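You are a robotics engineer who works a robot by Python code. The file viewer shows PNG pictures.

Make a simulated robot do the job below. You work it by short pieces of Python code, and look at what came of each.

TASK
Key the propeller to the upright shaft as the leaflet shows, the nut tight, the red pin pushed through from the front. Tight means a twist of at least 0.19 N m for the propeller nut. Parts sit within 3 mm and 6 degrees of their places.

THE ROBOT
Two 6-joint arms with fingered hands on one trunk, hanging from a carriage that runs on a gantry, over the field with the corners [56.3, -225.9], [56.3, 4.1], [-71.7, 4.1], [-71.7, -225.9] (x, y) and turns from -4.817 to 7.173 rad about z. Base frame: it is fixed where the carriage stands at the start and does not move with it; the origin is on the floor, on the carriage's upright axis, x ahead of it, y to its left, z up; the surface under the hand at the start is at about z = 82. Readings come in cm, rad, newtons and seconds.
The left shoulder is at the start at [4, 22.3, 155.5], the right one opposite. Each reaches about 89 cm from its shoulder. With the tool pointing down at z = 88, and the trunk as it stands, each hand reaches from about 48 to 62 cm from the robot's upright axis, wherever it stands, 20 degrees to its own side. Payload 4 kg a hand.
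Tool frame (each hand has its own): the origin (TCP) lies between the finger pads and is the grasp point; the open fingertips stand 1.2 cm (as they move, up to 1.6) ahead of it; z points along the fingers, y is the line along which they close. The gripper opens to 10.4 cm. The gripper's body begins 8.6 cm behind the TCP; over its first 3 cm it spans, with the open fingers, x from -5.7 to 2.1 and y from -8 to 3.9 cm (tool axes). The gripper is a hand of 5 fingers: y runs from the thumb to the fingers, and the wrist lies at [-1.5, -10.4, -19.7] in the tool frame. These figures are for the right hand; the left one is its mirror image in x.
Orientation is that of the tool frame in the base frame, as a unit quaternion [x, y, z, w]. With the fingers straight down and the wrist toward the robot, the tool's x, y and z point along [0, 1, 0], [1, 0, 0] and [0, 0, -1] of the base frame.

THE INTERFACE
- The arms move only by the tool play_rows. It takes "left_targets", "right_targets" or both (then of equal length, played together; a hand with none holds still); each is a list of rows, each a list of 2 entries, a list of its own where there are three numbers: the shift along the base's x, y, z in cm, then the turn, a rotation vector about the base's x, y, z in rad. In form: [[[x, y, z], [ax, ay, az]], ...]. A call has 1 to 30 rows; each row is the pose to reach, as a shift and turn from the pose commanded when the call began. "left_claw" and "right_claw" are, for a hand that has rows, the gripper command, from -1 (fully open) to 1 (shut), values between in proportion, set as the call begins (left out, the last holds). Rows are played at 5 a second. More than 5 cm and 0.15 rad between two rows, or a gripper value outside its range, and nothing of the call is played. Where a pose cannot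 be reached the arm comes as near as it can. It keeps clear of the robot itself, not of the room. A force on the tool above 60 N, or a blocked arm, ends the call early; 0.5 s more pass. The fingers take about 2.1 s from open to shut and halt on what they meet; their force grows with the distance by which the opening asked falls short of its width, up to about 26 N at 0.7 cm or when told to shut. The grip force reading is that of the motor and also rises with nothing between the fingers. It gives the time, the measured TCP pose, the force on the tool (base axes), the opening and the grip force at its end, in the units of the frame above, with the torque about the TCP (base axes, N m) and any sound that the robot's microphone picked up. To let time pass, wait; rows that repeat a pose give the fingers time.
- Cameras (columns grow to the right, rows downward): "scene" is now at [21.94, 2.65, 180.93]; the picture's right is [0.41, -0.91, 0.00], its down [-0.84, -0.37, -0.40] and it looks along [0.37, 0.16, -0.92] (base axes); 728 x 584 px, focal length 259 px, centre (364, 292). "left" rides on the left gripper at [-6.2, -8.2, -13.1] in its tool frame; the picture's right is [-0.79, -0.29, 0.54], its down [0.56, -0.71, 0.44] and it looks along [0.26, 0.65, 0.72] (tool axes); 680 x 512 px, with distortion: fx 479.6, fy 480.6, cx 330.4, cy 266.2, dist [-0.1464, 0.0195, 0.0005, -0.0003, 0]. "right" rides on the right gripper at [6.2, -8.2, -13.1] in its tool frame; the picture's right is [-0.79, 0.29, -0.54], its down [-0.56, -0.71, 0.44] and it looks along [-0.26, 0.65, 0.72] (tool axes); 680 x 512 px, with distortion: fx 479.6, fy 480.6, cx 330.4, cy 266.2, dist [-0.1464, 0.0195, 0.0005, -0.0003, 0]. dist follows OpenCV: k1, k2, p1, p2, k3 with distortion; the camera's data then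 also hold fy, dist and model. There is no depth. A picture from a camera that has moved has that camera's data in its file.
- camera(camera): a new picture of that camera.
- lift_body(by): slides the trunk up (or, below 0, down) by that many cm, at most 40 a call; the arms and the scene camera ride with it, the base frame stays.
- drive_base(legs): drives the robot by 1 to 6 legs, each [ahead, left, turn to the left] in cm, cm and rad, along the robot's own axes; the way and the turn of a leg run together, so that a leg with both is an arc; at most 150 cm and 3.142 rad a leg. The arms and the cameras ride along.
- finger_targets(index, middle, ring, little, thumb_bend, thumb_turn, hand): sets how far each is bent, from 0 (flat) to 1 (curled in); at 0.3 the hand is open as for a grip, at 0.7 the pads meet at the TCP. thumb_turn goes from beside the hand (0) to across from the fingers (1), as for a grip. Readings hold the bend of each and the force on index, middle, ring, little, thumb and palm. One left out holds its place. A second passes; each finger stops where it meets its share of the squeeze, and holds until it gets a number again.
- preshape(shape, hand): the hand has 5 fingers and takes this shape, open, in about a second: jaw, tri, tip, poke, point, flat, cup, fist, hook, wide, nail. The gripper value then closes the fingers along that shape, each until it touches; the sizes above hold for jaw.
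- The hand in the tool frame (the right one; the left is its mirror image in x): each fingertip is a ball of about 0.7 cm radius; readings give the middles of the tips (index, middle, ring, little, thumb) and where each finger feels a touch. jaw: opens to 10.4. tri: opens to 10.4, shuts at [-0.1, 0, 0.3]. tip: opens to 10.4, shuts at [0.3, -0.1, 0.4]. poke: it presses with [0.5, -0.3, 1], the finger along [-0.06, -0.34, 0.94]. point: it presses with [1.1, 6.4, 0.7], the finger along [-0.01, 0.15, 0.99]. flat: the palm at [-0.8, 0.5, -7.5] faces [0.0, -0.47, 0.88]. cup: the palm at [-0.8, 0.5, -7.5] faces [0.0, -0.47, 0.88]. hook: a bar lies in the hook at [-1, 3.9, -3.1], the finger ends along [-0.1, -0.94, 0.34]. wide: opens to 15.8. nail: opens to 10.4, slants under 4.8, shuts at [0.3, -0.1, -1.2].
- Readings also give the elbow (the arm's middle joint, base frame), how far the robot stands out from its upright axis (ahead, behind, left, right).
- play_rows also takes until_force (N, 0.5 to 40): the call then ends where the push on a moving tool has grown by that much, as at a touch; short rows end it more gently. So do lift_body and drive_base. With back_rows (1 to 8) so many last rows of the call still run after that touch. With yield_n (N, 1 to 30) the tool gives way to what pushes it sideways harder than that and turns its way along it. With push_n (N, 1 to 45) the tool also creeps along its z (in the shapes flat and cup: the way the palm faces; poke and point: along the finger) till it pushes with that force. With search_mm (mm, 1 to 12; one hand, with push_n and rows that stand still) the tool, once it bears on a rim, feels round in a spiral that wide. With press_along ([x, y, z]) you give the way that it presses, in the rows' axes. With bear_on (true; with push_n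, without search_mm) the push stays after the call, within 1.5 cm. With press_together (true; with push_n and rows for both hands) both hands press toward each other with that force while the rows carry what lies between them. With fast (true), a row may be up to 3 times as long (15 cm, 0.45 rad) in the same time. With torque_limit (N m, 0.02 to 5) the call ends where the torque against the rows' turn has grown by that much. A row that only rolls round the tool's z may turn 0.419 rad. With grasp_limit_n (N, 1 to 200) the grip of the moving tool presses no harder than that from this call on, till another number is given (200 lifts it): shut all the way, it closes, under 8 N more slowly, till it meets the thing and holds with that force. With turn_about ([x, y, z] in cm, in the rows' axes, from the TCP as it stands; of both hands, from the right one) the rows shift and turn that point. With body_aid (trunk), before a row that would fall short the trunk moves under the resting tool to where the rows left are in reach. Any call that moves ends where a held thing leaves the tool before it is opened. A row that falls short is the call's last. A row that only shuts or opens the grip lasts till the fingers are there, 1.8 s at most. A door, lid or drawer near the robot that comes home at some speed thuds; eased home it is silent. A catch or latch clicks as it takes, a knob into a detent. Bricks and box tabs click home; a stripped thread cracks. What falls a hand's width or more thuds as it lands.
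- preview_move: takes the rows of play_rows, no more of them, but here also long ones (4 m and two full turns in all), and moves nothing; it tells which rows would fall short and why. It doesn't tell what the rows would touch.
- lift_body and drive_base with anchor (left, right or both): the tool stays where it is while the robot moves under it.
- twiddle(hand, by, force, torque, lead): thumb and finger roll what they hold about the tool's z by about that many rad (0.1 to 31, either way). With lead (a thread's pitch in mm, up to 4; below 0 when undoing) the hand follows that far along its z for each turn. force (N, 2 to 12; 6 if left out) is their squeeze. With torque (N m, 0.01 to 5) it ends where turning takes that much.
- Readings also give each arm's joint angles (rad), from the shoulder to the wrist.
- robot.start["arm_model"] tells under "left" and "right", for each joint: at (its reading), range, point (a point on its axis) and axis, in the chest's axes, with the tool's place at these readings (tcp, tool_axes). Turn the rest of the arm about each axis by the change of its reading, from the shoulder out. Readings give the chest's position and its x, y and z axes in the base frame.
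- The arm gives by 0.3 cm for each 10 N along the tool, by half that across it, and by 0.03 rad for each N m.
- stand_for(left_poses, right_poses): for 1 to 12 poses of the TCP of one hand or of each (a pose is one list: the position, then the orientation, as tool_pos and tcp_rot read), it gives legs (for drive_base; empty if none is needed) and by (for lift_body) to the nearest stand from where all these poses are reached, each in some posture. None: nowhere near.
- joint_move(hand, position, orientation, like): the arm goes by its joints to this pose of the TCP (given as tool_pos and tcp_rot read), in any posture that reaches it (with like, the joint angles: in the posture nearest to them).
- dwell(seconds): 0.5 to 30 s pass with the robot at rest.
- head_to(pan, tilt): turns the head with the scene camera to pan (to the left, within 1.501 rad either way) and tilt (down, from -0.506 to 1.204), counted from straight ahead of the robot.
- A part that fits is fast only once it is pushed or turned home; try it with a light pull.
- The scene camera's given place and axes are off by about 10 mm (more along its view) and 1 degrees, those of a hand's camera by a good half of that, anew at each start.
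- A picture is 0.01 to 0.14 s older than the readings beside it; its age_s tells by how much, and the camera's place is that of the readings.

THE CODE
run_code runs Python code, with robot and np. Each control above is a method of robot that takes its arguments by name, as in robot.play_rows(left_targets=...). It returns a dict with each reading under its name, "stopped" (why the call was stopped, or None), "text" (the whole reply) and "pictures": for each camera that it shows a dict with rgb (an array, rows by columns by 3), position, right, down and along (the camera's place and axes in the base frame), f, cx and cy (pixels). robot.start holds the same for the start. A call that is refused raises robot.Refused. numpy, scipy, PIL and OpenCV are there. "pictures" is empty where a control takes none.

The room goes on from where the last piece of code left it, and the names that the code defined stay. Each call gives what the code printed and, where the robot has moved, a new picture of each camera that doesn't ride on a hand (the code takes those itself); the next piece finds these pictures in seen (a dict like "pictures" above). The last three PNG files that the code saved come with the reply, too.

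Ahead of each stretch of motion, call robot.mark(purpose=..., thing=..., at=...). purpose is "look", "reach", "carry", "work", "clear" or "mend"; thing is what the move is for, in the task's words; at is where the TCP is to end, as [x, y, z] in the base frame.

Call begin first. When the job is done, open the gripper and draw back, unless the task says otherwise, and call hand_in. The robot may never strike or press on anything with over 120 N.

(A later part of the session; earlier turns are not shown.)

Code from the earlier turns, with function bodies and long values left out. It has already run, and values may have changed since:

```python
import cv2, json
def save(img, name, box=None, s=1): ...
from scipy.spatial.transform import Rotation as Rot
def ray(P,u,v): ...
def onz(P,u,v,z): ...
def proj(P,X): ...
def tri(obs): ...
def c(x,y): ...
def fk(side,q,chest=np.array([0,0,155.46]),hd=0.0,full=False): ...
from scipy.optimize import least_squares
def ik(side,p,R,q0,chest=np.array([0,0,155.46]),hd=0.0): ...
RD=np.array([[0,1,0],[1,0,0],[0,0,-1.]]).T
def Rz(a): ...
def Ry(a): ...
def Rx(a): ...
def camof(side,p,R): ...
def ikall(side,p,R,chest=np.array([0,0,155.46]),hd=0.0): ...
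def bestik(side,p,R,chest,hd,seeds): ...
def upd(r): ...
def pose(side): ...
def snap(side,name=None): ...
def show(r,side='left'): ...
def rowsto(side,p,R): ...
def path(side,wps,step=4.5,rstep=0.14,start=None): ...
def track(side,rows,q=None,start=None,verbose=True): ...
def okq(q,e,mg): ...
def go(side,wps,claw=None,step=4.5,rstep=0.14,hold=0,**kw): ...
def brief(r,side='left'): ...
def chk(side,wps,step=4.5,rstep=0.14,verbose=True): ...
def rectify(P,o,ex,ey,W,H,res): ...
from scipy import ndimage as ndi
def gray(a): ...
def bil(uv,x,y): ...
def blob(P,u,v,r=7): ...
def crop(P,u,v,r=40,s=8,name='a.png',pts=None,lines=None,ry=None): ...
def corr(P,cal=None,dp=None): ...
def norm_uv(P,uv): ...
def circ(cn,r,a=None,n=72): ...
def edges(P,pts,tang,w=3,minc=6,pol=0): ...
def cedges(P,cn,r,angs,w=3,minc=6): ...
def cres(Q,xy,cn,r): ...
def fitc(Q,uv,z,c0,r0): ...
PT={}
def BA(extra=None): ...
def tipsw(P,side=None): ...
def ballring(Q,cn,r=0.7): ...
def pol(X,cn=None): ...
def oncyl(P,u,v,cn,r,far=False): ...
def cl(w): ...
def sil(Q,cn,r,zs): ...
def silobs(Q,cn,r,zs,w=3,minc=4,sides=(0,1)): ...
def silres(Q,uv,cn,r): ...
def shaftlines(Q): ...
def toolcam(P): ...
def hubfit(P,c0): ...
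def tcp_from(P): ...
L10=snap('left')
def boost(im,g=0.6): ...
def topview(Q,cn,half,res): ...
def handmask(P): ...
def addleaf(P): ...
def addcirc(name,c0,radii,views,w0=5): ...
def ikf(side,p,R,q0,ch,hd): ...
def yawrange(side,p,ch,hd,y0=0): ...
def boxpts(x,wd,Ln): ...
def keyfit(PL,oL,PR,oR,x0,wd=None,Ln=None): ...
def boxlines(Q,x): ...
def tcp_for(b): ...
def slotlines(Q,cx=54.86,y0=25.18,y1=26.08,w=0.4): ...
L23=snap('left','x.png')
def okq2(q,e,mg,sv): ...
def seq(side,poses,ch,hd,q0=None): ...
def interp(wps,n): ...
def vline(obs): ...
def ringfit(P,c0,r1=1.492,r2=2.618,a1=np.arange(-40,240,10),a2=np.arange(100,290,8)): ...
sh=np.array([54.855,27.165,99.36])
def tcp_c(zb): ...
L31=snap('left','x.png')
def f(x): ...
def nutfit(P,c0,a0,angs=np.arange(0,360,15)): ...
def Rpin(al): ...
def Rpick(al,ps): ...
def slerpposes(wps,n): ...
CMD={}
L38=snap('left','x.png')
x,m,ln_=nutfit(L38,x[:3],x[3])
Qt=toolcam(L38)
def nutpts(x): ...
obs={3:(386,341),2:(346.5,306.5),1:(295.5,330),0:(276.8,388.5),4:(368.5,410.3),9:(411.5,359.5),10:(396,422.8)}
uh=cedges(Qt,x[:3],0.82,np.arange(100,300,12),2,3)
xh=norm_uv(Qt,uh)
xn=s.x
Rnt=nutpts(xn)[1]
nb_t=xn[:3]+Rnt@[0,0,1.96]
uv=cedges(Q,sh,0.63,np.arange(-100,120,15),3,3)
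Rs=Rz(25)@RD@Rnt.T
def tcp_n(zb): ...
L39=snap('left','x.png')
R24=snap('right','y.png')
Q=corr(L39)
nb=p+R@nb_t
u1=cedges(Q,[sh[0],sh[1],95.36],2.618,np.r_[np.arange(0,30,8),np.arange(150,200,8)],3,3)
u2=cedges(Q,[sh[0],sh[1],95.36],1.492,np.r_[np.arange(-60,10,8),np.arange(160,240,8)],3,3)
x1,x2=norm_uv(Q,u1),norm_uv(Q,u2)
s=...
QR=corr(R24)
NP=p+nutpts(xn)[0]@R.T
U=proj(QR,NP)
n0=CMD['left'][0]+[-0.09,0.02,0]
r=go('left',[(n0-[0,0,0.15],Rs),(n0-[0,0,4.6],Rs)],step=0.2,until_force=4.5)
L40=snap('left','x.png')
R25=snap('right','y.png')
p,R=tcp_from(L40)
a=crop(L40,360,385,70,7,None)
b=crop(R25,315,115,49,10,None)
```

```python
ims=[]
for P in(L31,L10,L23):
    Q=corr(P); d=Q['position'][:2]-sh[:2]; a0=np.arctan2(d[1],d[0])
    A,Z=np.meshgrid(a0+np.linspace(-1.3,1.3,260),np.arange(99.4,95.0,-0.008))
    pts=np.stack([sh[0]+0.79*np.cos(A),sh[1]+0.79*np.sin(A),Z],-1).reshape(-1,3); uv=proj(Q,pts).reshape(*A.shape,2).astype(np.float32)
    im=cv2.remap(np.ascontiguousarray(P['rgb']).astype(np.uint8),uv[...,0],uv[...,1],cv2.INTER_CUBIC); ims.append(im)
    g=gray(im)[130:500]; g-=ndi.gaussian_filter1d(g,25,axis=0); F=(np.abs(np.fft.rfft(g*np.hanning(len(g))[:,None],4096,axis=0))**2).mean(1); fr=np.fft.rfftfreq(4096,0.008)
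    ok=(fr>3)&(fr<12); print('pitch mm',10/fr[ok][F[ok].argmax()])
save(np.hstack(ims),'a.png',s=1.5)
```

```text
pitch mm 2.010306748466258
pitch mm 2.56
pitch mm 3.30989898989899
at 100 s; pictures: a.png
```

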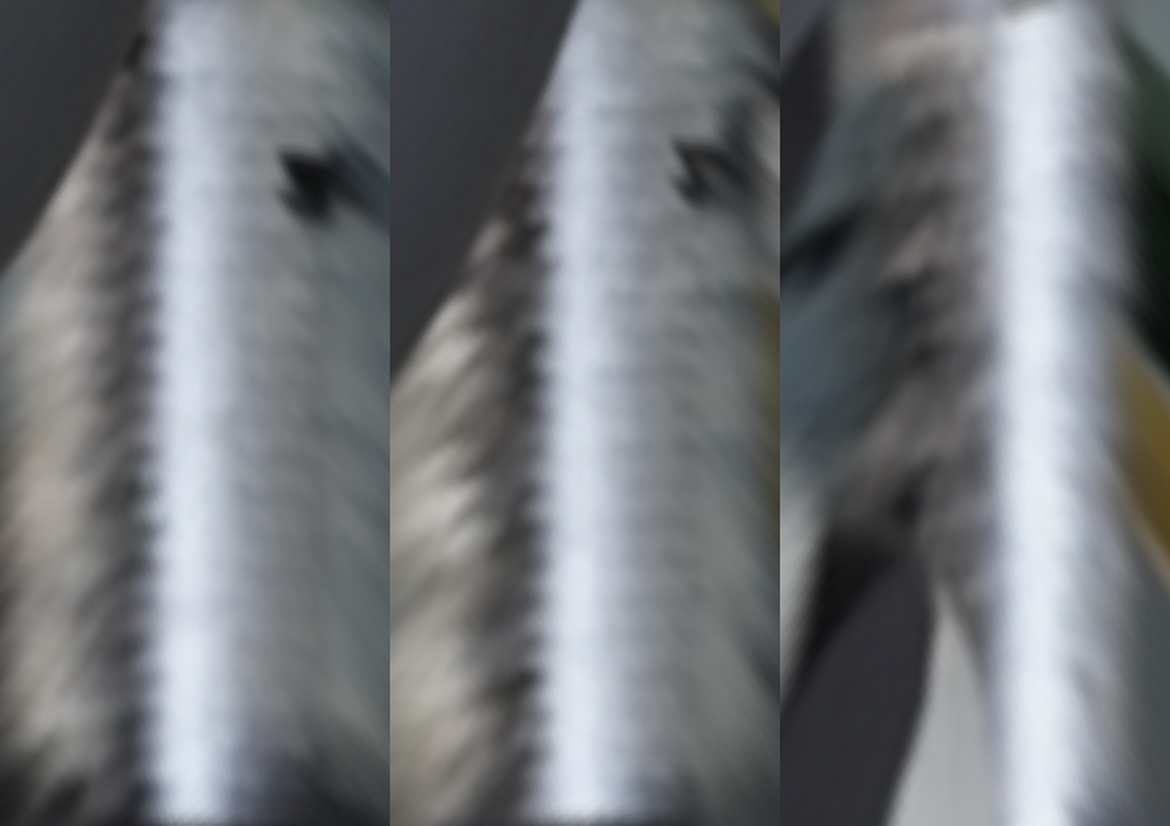

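```python
robot.mark(purpose='work',thing='nut',at=list(pose('left')[0]-[0,0,0.8]))
r=upd(robot.twiddle(hand='left',by=6.28,force=6,torque=0.24,lead=2.0)); CMD={}; brief(r); print(r['left_fingertips']); print(r['text'][-700:])
L41=snap('left','x.png'); R26=snap('right','y.png'); print(tcp_from(L41)[0])
a=crop(L41,350,380,98,5,None); b=crop(R26,315,115,49,10,None); save(np.hstack([boost(a,0.7),b]),'a.png')
```

```text
stopped: None | t 129.1 pos [54.75 27.2  97.82] ypr [24.7 -1.2  0.2] F [-0.5, -0.2, -0.2] T [0.02, 0.0, 0.01] w 4.27 g 0.0 ff [0.0, 0.0, 0.0, 0.1, 0.0, 0.0] q [-0.309, 0.339, 0.0, 2.018, -0.058, -1.133, 0.635]
    fingers rolled : 6.283
    strokes : 4
[[-0.84, 2.77, 0.4], [1.01, -0.41, -4.72], [2.52, -0.81, -5.61], [4.25, -1.0, -6.22], [0.0, -3.0, 0.25]]
-0.02]
right_gripper_width: 10.37
right_grasp_force: 0.1
right_shape: jaw
right_bend: [0.3, 0.3, 0.3, 0.3, 0.3, 0.98]
right_finger forces: [0.0, 0.0, 0.0, 0.0, 0.0, 0.0]
right_fingertips: [[1.06, 5.79, 0.34], [-0.97, 5.89, 0.42], [-3.1, 6.06, 0.05], [-5.54, 5.55, -1.76], [-0.02, -5.89, 0.28]]
right_joint angles: [-0.195, 0.112, 0.0, 2.112, 1.148, -1.536, -1.162]
right_elbow: [16.19, -38.31, 112.01]
trunk travel left (down, up): [-63.4, 16.6]
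robot x, y, heading: [16.24, -12.13, 0.003]
stands out: [44.3, 9.4, 45.7, 32.5]
chest position: [16.04, -12.19, 146.12]
chest axes: [[1.0, 0.0023, 0.0], [-0.0023, 1.0, 0.0], [0.0, 0.0, 1.0]]
head pan, tilt: [0.421, 1.157]
fingers rolled: 6.283
strokes: 4
[54.929 27.311 97.802]
at 129 s; pictures: scene, x.png, y.png, a.png
```

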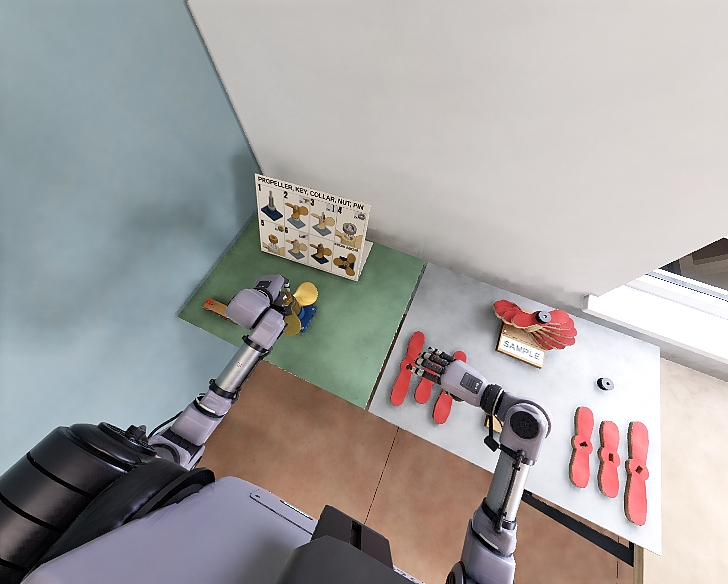

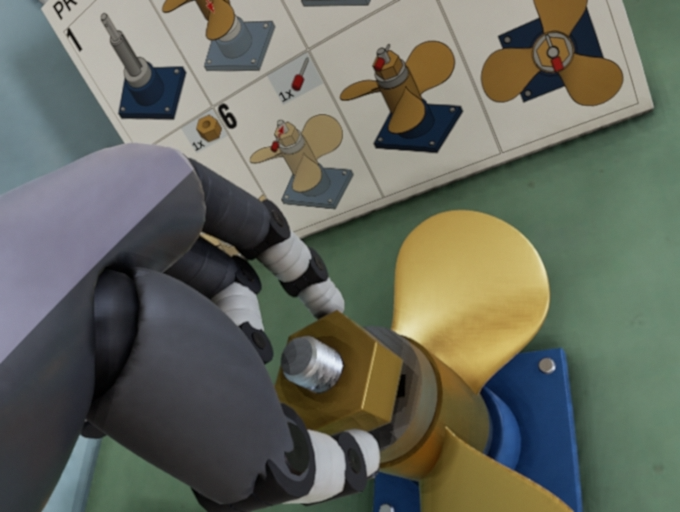

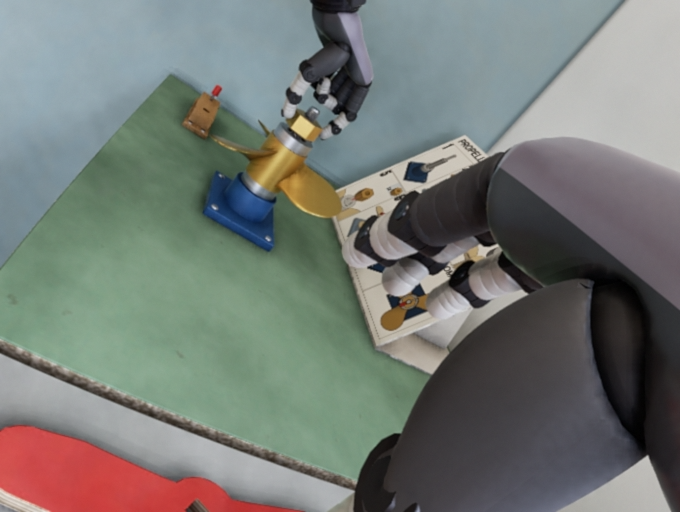

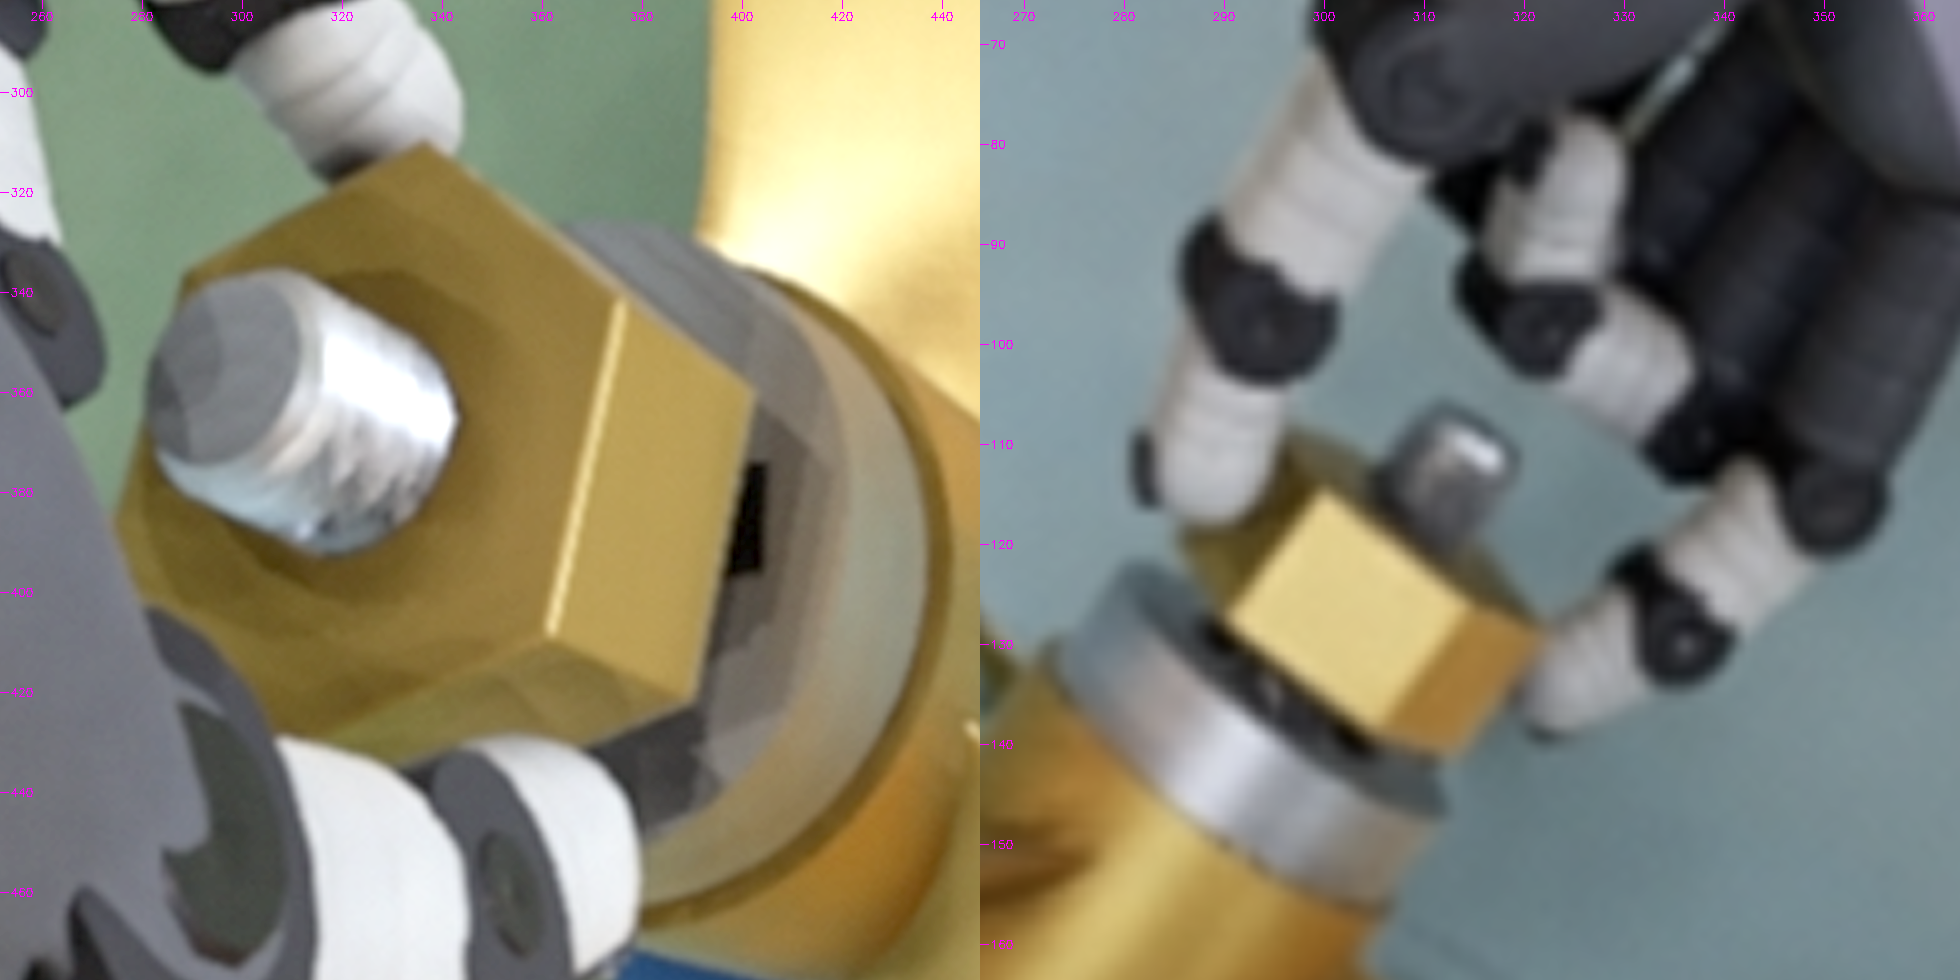

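```python
p,R=pose('left')
robot.mark(purpose='work',thing='nut',at=[p[0],p[1],96.95])
r=upd(robot.play_rows(left_targets=[[[0,0,-0.22],[0,0,0]]]))
r=upd(robot.twiddle(hand='left',by=24,force=8,torque=0.26,lead=2.0)); CMD={}; brief(r); print(r['left_fingertips'])
L42=snap('left','x.png'); R27=snap('right','y.png'); print(tcp_from(L42)[0])
a=crop(L42,350,380,98,5,None); b=crop(R27,315,115,49,10,None); save(np.hstack([boost(a,0.7),b]),'a.png')
```

```text
stopped: None | t 198.1 pos [54.76 27.11 97.12] ypr [-95.2  -0.5   1.5] F [1.4, 0.1, 1.4] T [-0.01, 0.0, -0.02] w 4.57 g 0.0 ff [0.1, 0.1, 0.0, 0.0, 0.0, 0.0] q [0.082, 0.667, 0.0, 1.614, 1.325, -1.682, -1.567]
    fingers rolled : 17.802
    strokes : 7
[[-0.66, 2.9, 0.42], [0.95, -0.37, -4.79], [2.62, -0.79, -5.61], [4.25, -1.0, -6.22], [-0.02, -3.12, 0.27]]
[54.794 27.064 97.144]
at 198 s; pictures: scene, x.png, y.png, a.png
```

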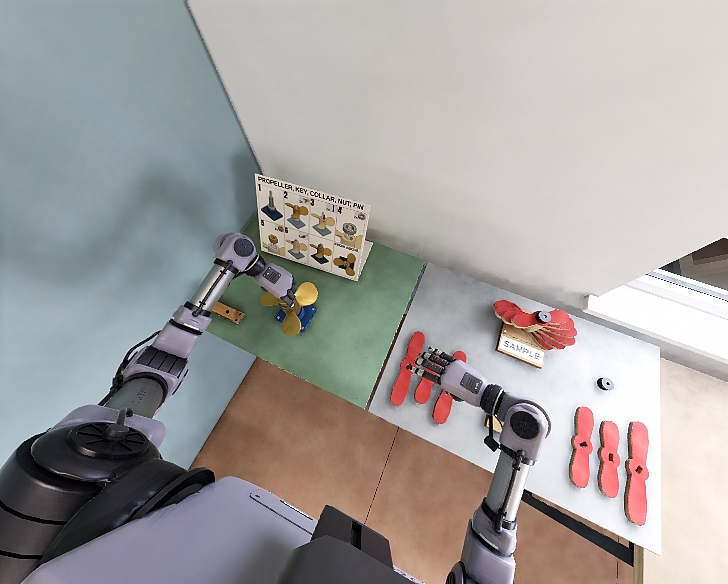

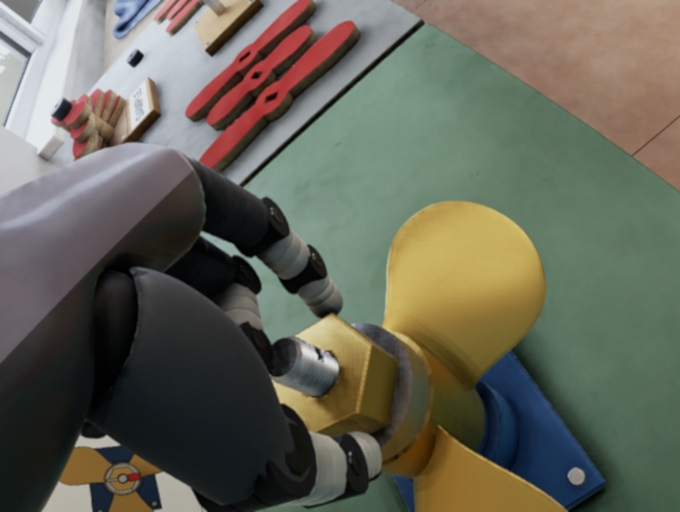

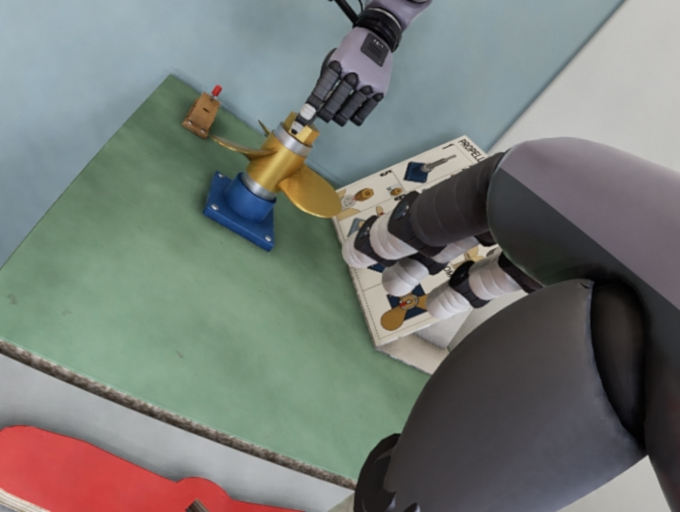

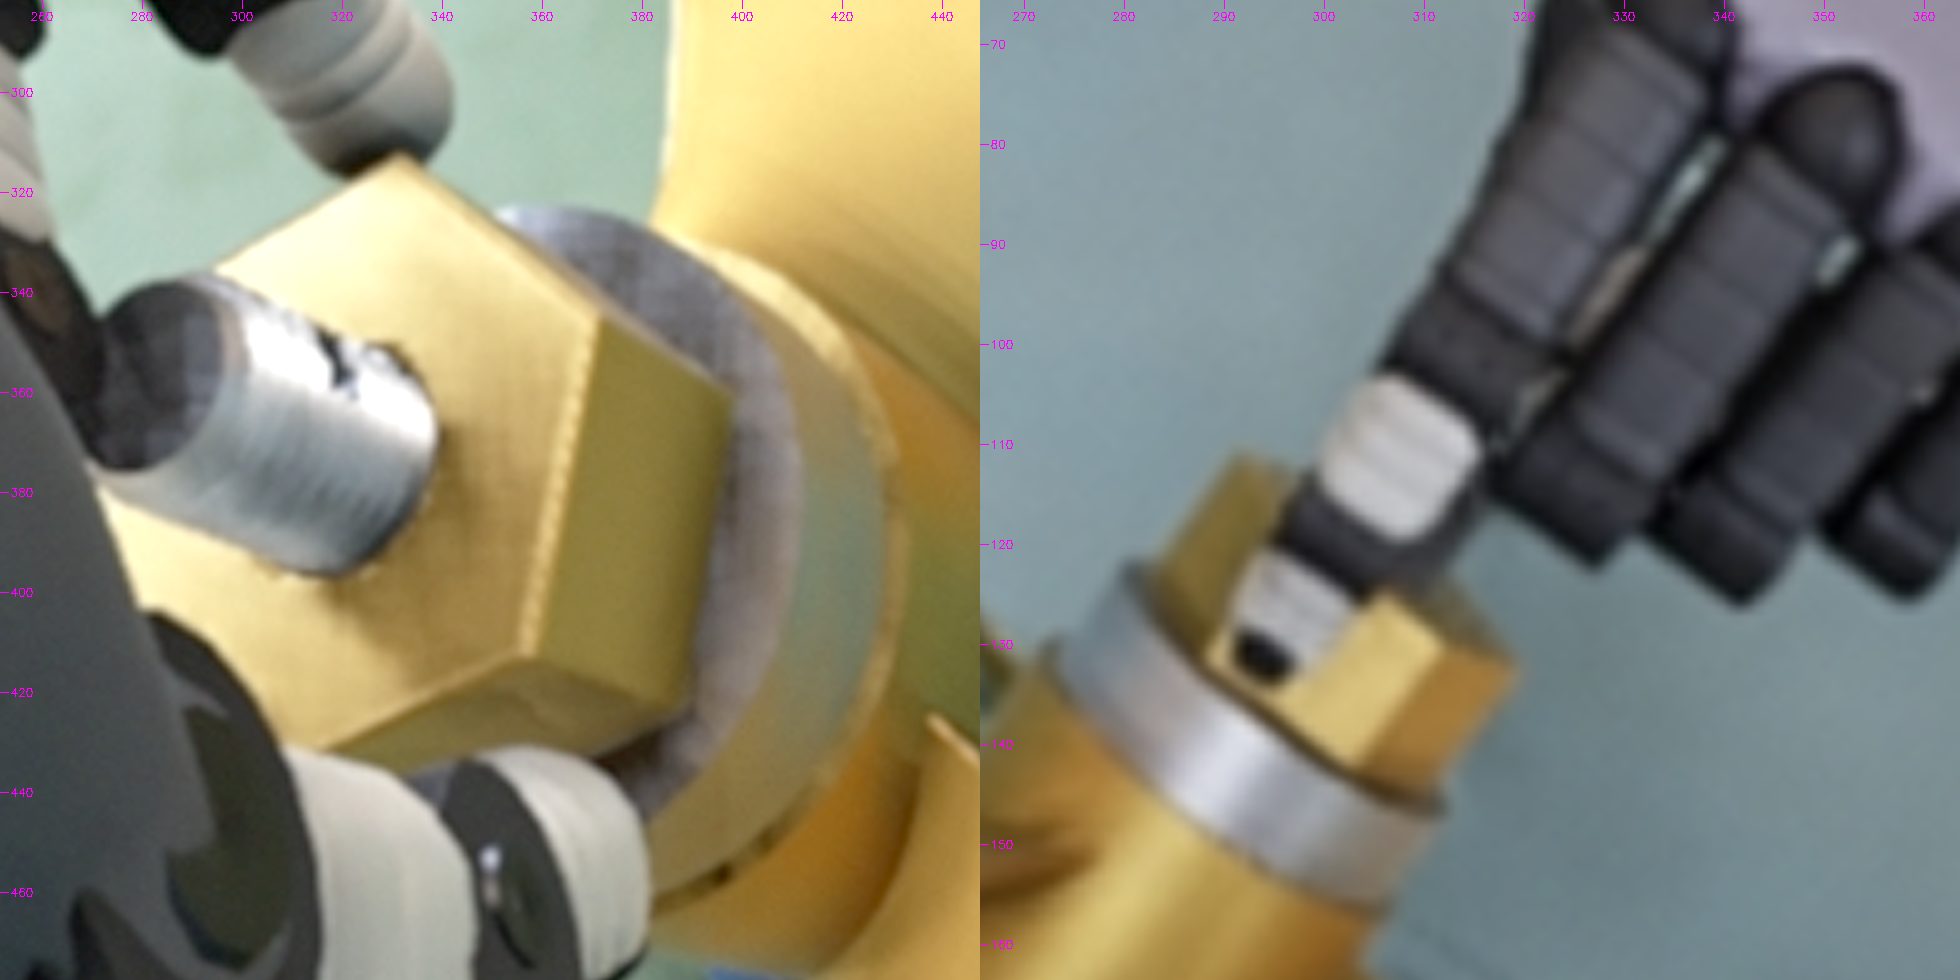

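```python
print(r['text'][:300],'...',r['text'][-250:])
def nutfit_w(PL,oL,PR,oR,x0):
    QL,QR=corr(PL),corr(PR)
    def pts(x):
        H=circ([x[0],x[1],x[2]],2.264,x[3]+60*np.arange(6)); return np.vstack([H,H-[0,0,1.96]])
    s=least_squares(lambda x:np.concatenate([proj(QL,pts(x)[k])[0]-uv for k,uv in oL.items()]+[(proj(QR,pts(x)[k])[0]-uv)*0.7 for k,uv in oR.items()]),x0)
    return s.x,np.std(s.fun),pts(s.x)
x0=[54.85,27.17,97.35,-10]
H=circ(x0[:3],2.264,x0[3]+60*np.arange(6)); H=np.vstack([H,H-[0,0,1.96]]); print(proj(corr(L42),H).round(0),proj(corr(R27),H).round(0))
```

```text
time: 198.1
left_tool_pos: [54.76, 27.11, 97.12]
left_tcp_rot: [0.999, -0.045, 0.013, 0.005]
left_contact_force: [1.4, 0.1, 1.4]
left_mean force: [0.14, -0.25, 0.0]
left_ft_torque: [-0.01, 0.0, -0.02]
left_gripper_width: 4.57
left_grasp_force: 0.0
left_shape: tip
left_bend: [0.53, 0.93, 0.95, 0.96,  ...  x, y, heading: [16.24, -12.13, 0.003]
stands out: [44.8, 9.4, 54.6, 32.5]
chest position: [16.04, -12.19, 146.12]
chest axes: [[1.0, 0.0023, 0.0], [-0.0023, 1.0, 0.0], [0.0, 0.0, 1.0]]
head pan, tilt: [0.421, 1.157]
fingers rolled: 17.802
strokes: 7
[[271. 399.]
 [305. 439.]
 [360. 413.]
 [374. 345.]
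 [334. 312.]
 [286. 340.]
 [303. 410.]
 [337. 448.]
 [390. 424.]
 [401. 361.]
 [361. 330.]
 [316. 355.]] [[319. 133.]
 [313. 125.]
 [299. 114.]
 [290. 111.]
 [296. 119.]
 [311. 131.]
 [310. 145.]
 [304. 136.]
 [290. 126.]
 [281. 123.]
 [287. 132.]
 [301. 143.]]
at 198 s; pictures: none, as the robot has not moved
```

```python
x,sd,H=nutfit_w(L42,{2:(357.5,412.3),3:(372,345.5),4:(332,311.7),8:(387.5,424.5),9:(398,361)},R27,{0:(319.7,131.7),3:(291.5,110.3),5:(311.8,130.3),11:(303,142.5),10:(288,131.5)},x0); print(x,sd)
QR=corr(R27); U=proj(QR,H)
Q=corr(L42)
a=crop(L42,350,380,98,5,None,lines=[proj(Q,circ([sh[0],sh[1],95.36],2.618)),proj(Q,H[[0,1,2,3,4,5,0]]),proj(Q,H[[6,7,8,9,10,11,6]])]); b=crop(R27,300,130,35,14,None,lines=[U[[0,1,2,3,4,5,0]],U[[6,7,8,9,10,11,6]],proj(QR,circ([sh[0],sh[1],95.36],2.618))]); save(np.hstack([boost(a,0.7),b]),'a.png')
print(robot.preview_move(left_targets=[[[0,0,0],[0,0,-0.15*k]] for k in range(1,8)])['text'].split('\n')[0])
```

```text
[ 54.883  27.168  97.451 -10.377] 0.45844728145907093
left hand would fall short: row 4, 5, 6, 7 (row 4: joint 5 at its end (1 is at the shoulder); short by 0.2 cm and 0.157 rad; the last pose is in reach with the trunk moved by -15.0 cm; with body_aid the robot looks for a place from which the rows are in reach)
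at 198 s; pictures: scene, a.png
```

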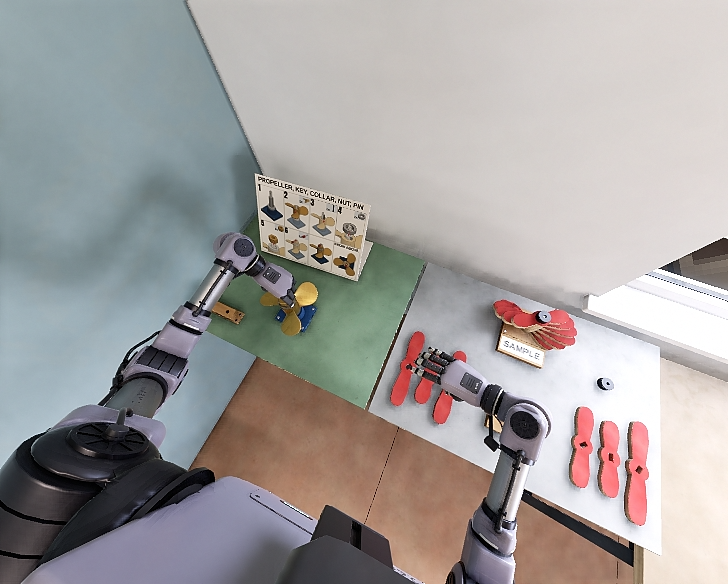

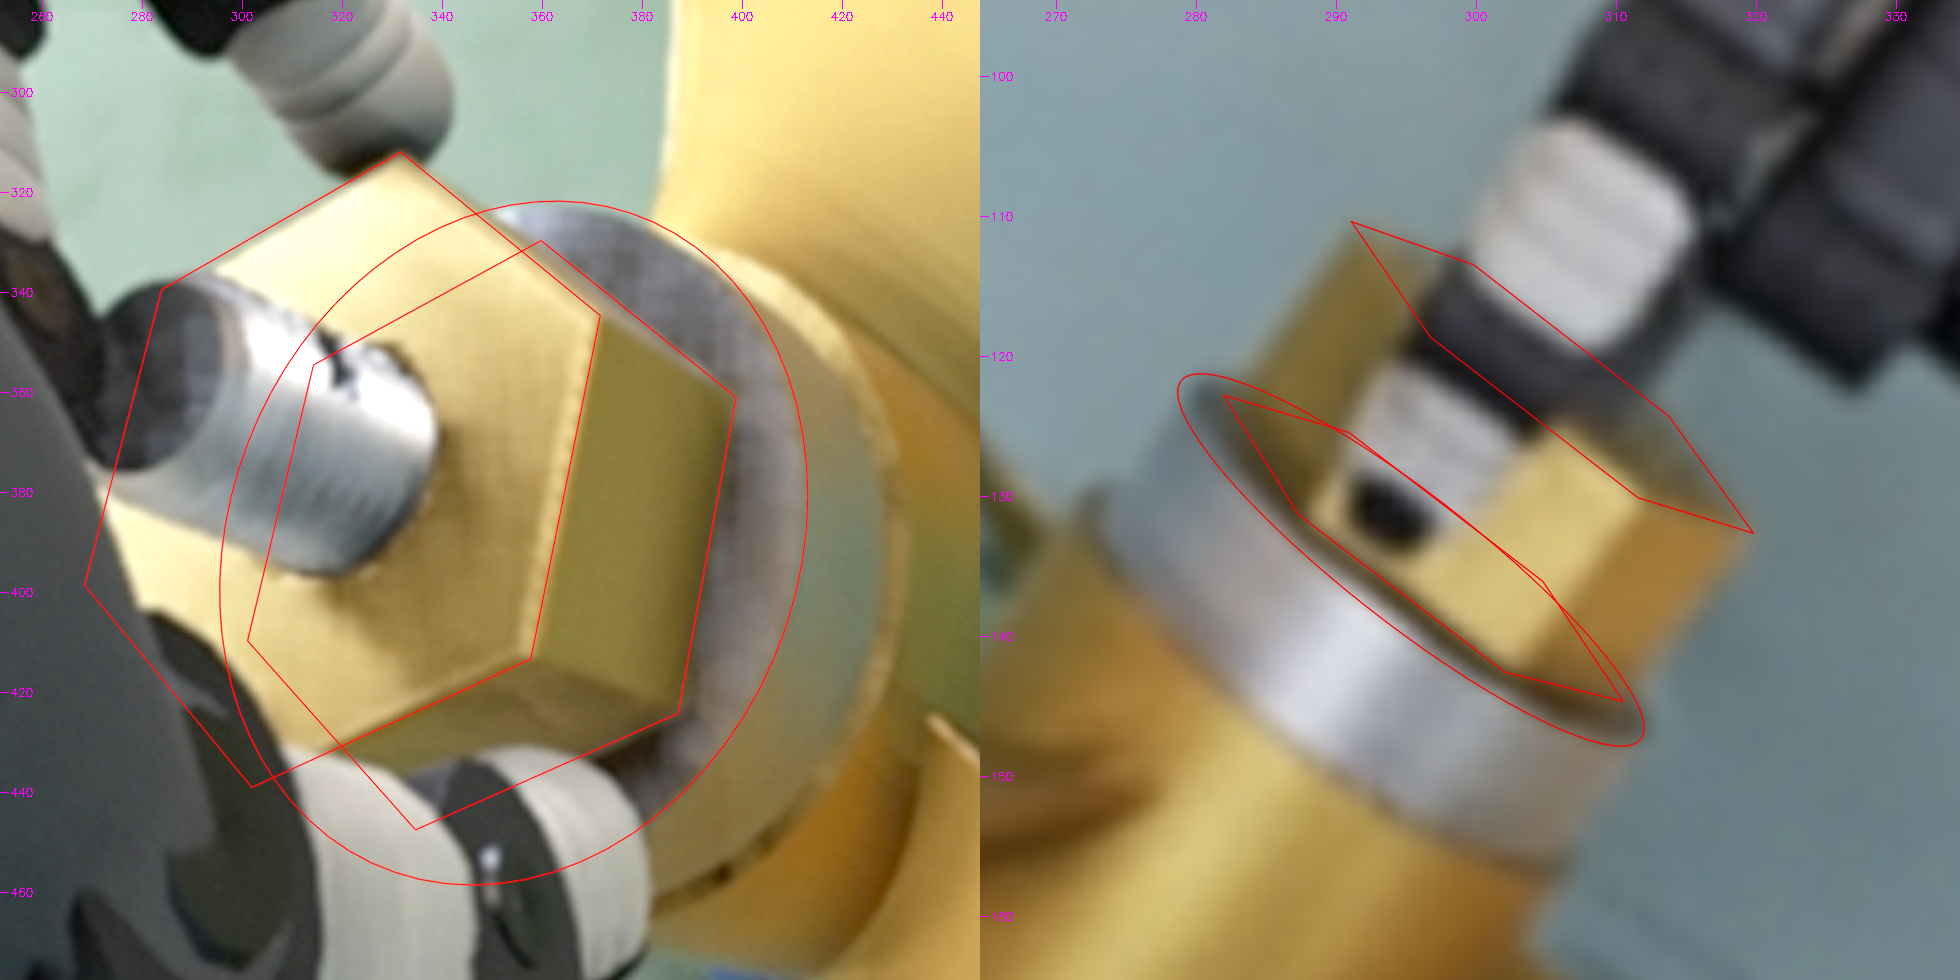

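```python
p,R=pose('left')
robot.mark(purpose='work',thing='nut',at=[p[0],p[1],97.0])
r=upd(robot.twiddle(hand='left',by=8,force=10,torque=0.26,lead=2.0)); CMD={}; brief(r); print(r['left_fingertips']); print(r['text'][:300],'...',r['text'][-300:])
L43=snap('left','x.png'); R28=snap('right','y.png'); print(tcp_from(L43)[0])
a=crop(L43,350,380,98,5,None); b=crop(R28,315,115,49,10,None); save(np.hstack([boost(a,0.7),b]),'a.png')
```

```text
stopped: the twist at the wrist rose to the torque asked for | t 255.6 pos [53.58 27.13 97.06] ypr [23.5 -1.5 -2.3] F [-0.3, -0.4, -0.2] T [-0.04, -0.03, -0.01] w 6.9 g 0.0 ff [0.0, 0.1, 0.0, 0.0, 0.0, 0.0] q [-0.375, 0.387, 0.0, 2.03, -0.009, -1.051, 0.679]
    fingers rolled : 3.142
    strokes : 5
[[-0.91, 4.02, 0.42], [1.0, -0.47, -4.71], [2.57, -0.64, -5.47], [4.25, -1.0, -6.22], [-0.01, -4.08, 0.29]]
time: 255.6
left_tool_pos: [53.58, 27.13, 97.06]
left_tcp_rot: [0.548, 0.836, 0.0, 0.024]
left_contact_force: [-0.3, -0.4, -0.2]
left_mean force: [-0.07, 0.09, 0.17]
left_ft_torque: [-0.04, -0.03, -0.01]
left_gripper_width: 6.9
left_grasp_force: 0.0
left_shape: tip
left_bend: [0.44, 0.93, 0.95, 0.96 ... ing: [16.24, -12.13, 0.003]
stands out: [43.5, 10.9, 46.0, 32.5]
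chest position: [16.04, -12.19, 146.12]
chest axes: [[1.0, 0.0023, 0.0], [-0.0023, 1.0, 0.0], [0.0, 0.0, 1.0]]
head pan, tilt: [0.421, 1.157]
fingers rolled: 3.142
strokes: 5
stopped: the twist at the wrist rose to the torque asked for
[53.533 27.11  97.058]
at 256 s; pictures: scene, x.png, y.png, a.png
```

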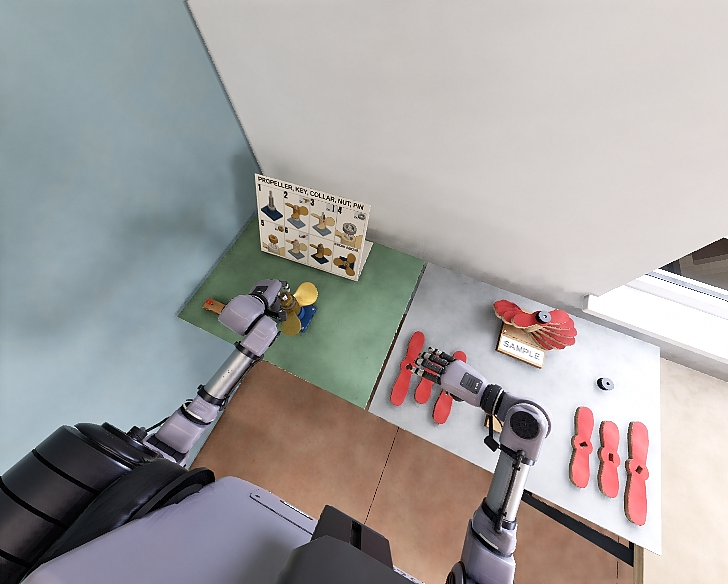

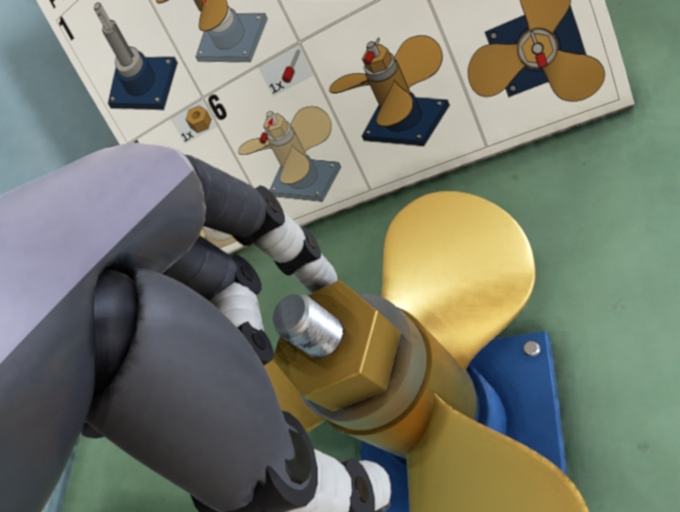

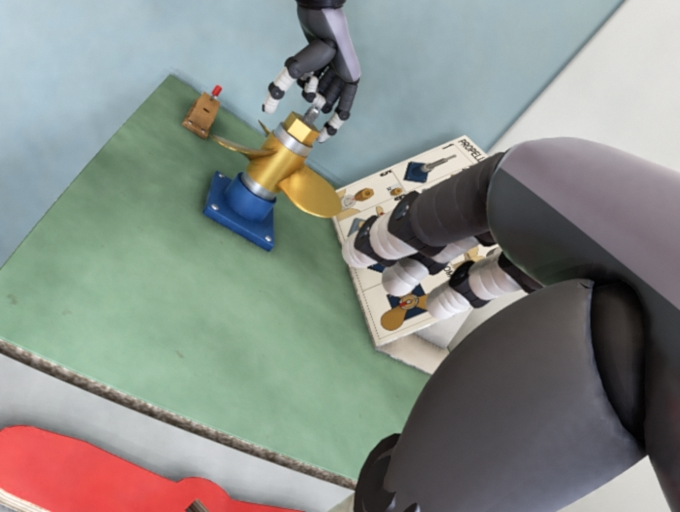

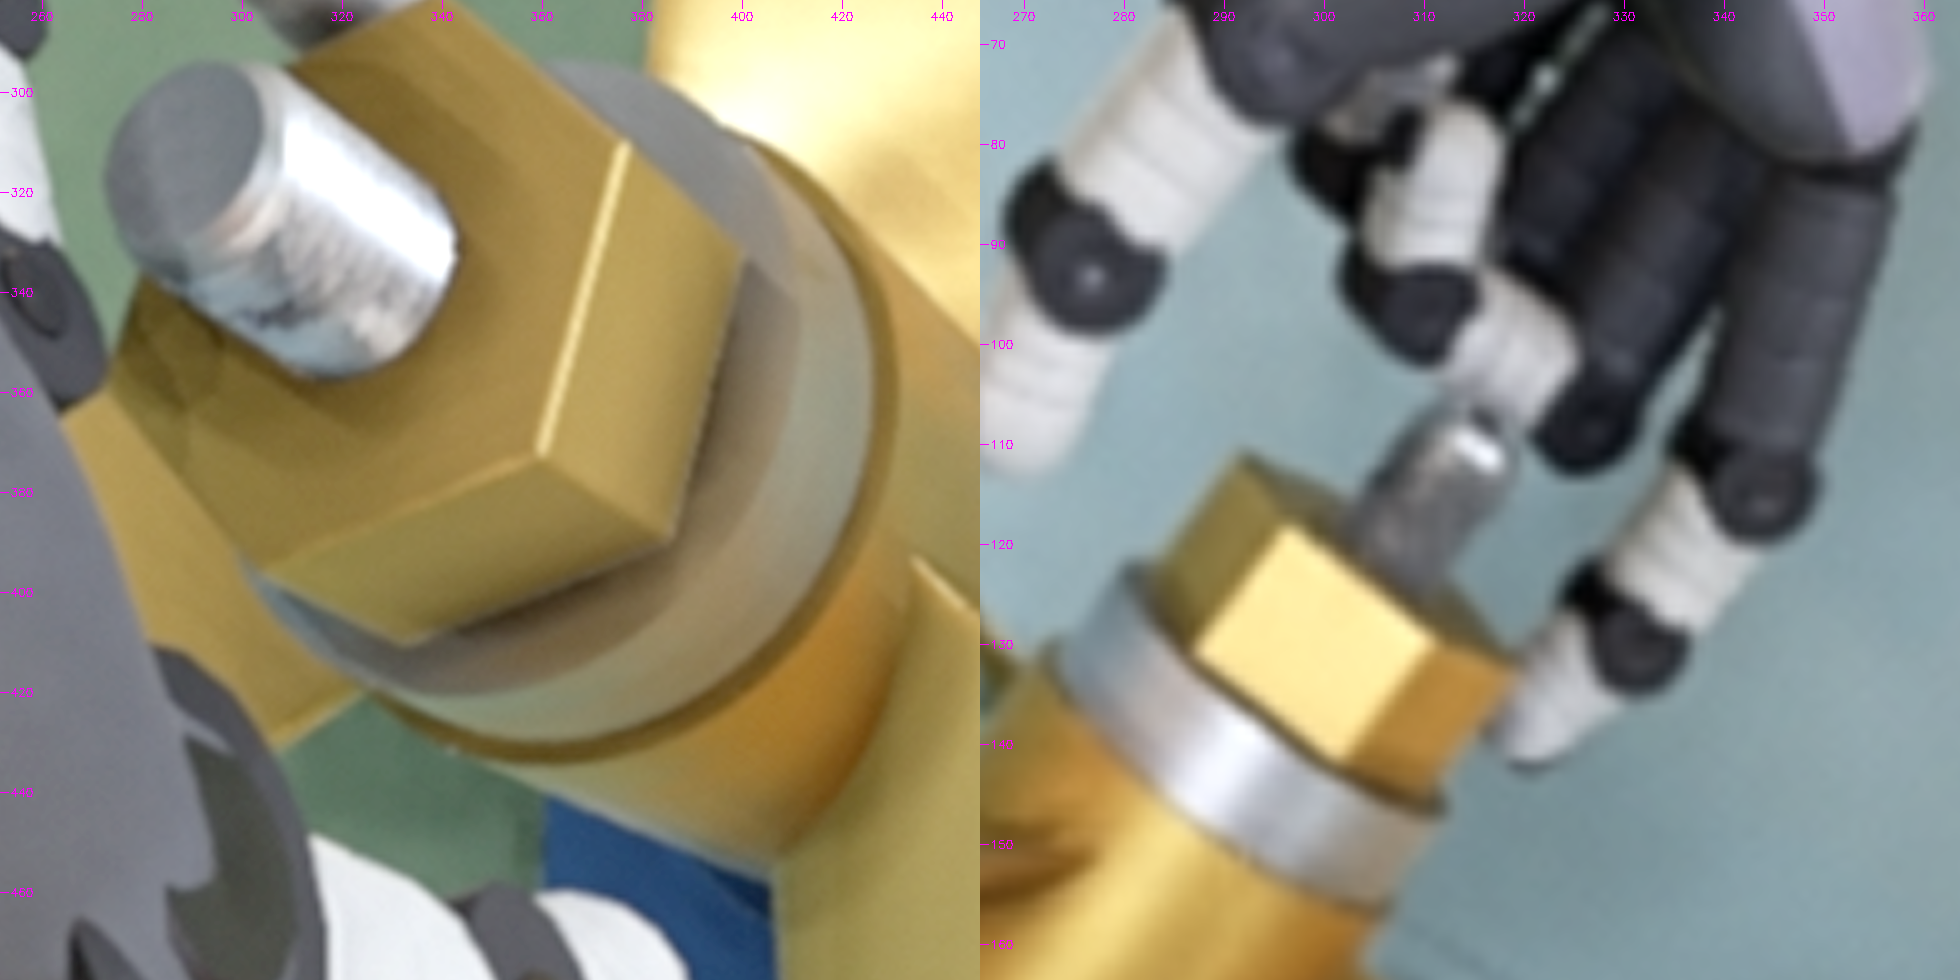

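```python
x0=[54.85,27.17,97.35,-14]
H=circ(x0[:3],2.264,x0[3]+60*np.arange(6)); H=np.vstack([H,H-[0,0,1.96]]); print(proj(corr(L43),H).round(0).tolist(),proj(corr(R28),H).round(0).tolist())
x,sd,H=nutfit_w(L43,{5:(377.5,309.5),4:(360,372.5),3:(301.5,396),2:(272.5,358),11:(400.5,332),10:(385.5,389.5),9:(333,411)},R28,{0:(319.7,132),3:(292,110.5),5:(311,130.3),4:(296,118),11:(302,142),10:(287,130.5)},x0); print(x,sd)
Q=corr(L43)
u1=cedges(Q,[sh[0],sh[1],95.36],2.618,np.arange(170,330,8),4,1.5); x1=norm_uv(Q,u1)
print('collar top z if on the nut axis',least_squares(lambda z:cres(Q,x1,np.array([x[0],x[1],z[0]]),2.618),[95.36],loss='cauchy',f_scale=0.4).x)
a=crop(L43,350,360,90,6,'a.png',lines=[proj(Q,H[[0,1,2,3,4,5,0]]),proj(Q,H[[6,7,8,9,10,11,6]])],pts=u1)
```

```text
[[338.0, 278.0], [289.0, 303.0], [271.0, 357.0], [302.0, 395.0], [358.0, 371.0], [376.0, 309.0], [362.0, 300.0], [316.0, 322.0], [300.0, 374.0], [331.0, 409.0], [384.0, 388.0], [399.0, 330.0]] [[319.0, 133.0], [314.0, 125.0], [300.0, 114.0], [291.0, 111.0], [295.0, 118.0], [310.0, 130.0], [310.0, 145.0], [305.0, 137.0], [291.0, 126.0], [281.0, 123.0], [286.0, 131.0], [300.0, 142.0]]
[ 54.777  27.054  97.428 -14.305] 0.5668747947060764
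collar top z if on the nut axis [95.464]
at 256 s; pictures: a.png
```

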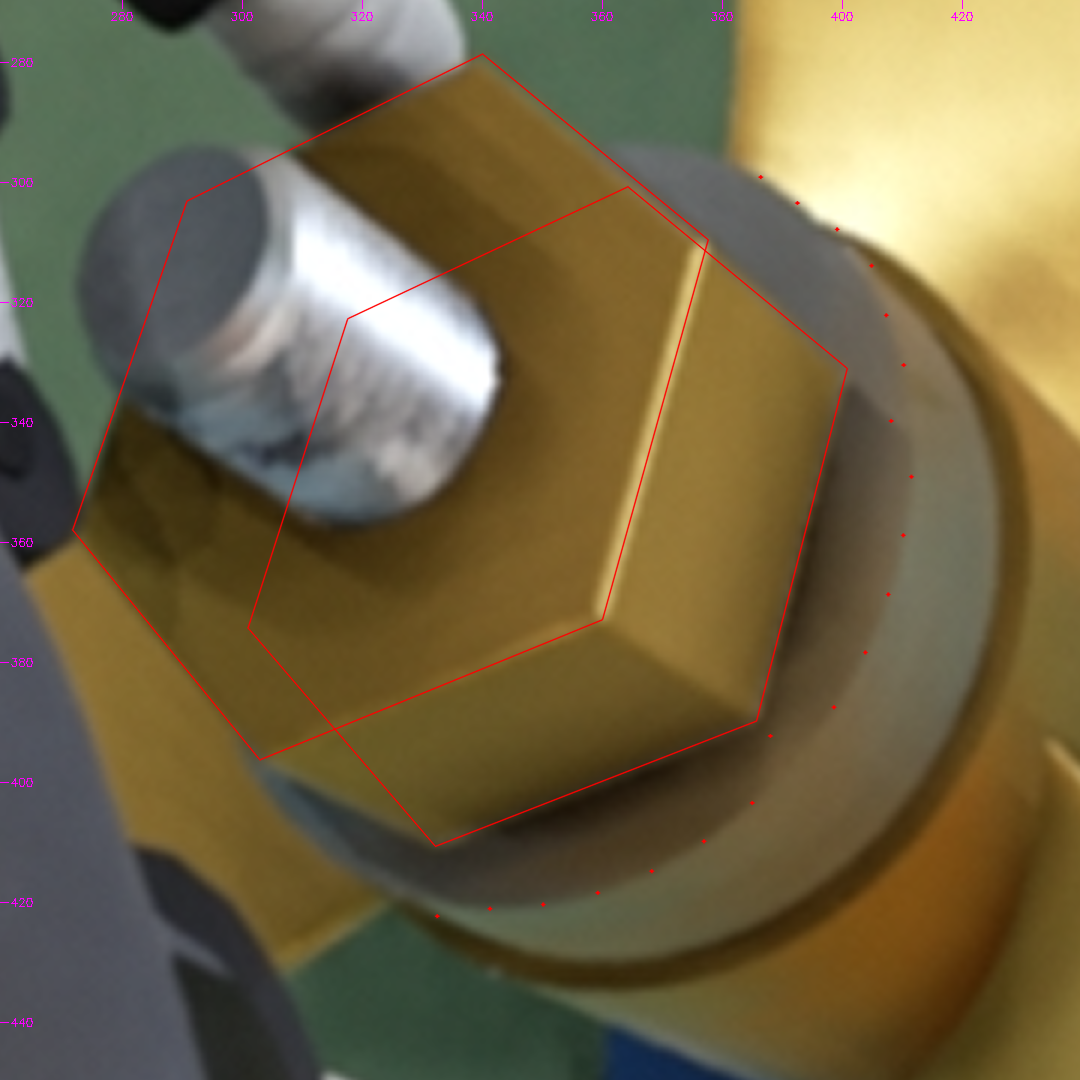

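```python
Rt=Rz(24.9)@RD; off=np.array([-0.38,-0.16,0])
ax=np.array([54.82,27.14,0]); tt=ax+[0,0,97.0]-Rt@off
robot.mark(purpose='reach',thing='nut',at=list(tt))
r=go('left',[(tt,Rt)],claw=cl(4.8),step=0.7,hold=1); brief(r)
r=go('left',[(tt,Rt)],claw=1.0,grasp_limit_n=24,hold=3); brief(r); print(r['left_fingertips'],r.get('left_touch'))
L44=snap('left','x.png'); xa,m,ln_=nutfit(L44,(-0.38,-0.16,-0.4),9.2,np.arange(150,260,15)); print(xa,m, 'hand yaw',Rot.from_matrix(tcp_from(L44)[1]@RD.T).as_euler('ZYX',degrees=True))
save(boost(crop(L44,340,370,75,6,None,lines=ln_),0.7),'a.png')
```

```text
stopped: None | t 256.7 pos [54.76 27.44 96.96] ypr [24.7 -0.1 -0.1] F [-0.8, -0.1, -1.0] T [0.01, 0.0, 0.0] w 5.04 g 6.2 ff [0.0, 0.1, 0.1, 0.0, 0.0, 0.0] q [-0.3, 0.353, 0.0, 1.991, -0.03, -1.129, 0.641]
    left joints allow a turn about the tool's z of : [2.443, -1.745]
stopped: None | t 258.6 pos [54.74 27.54 96.96] ypr [24.9 -0.1 -0.1] F [0.1, -1.1, 0.1] T [0.01, -0.04, 0.14] w 3.03 g 24.4 ff [22.4, 0.0, 0.0, 0.0, 23.0, 0.0] q [-0.3, 0.349, 0.0, 1.991, -0.033, -1.129, 0.642]
    left joints allow a turn about the tool's z of : [2.443, -1.745]
[[-0.77, 2.21, 0.43], [1.02, -0.44, -5.66], [2.71, -0.65, -6.33], [4.1, -0.83, -6.91], [0.04, -2.46, 0.36]] [[-0.77, 1.82, 0.43], None, None, None, [-0.04, -1.93, 0.31]]
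[-0.134  0.159 -0.008  9.459 -0.014 -0.002] 0.3789033972185977 hand yaw [24.927 -0.056 -0.188]
at 259 s; pictures: scene, x.png, a.png
```

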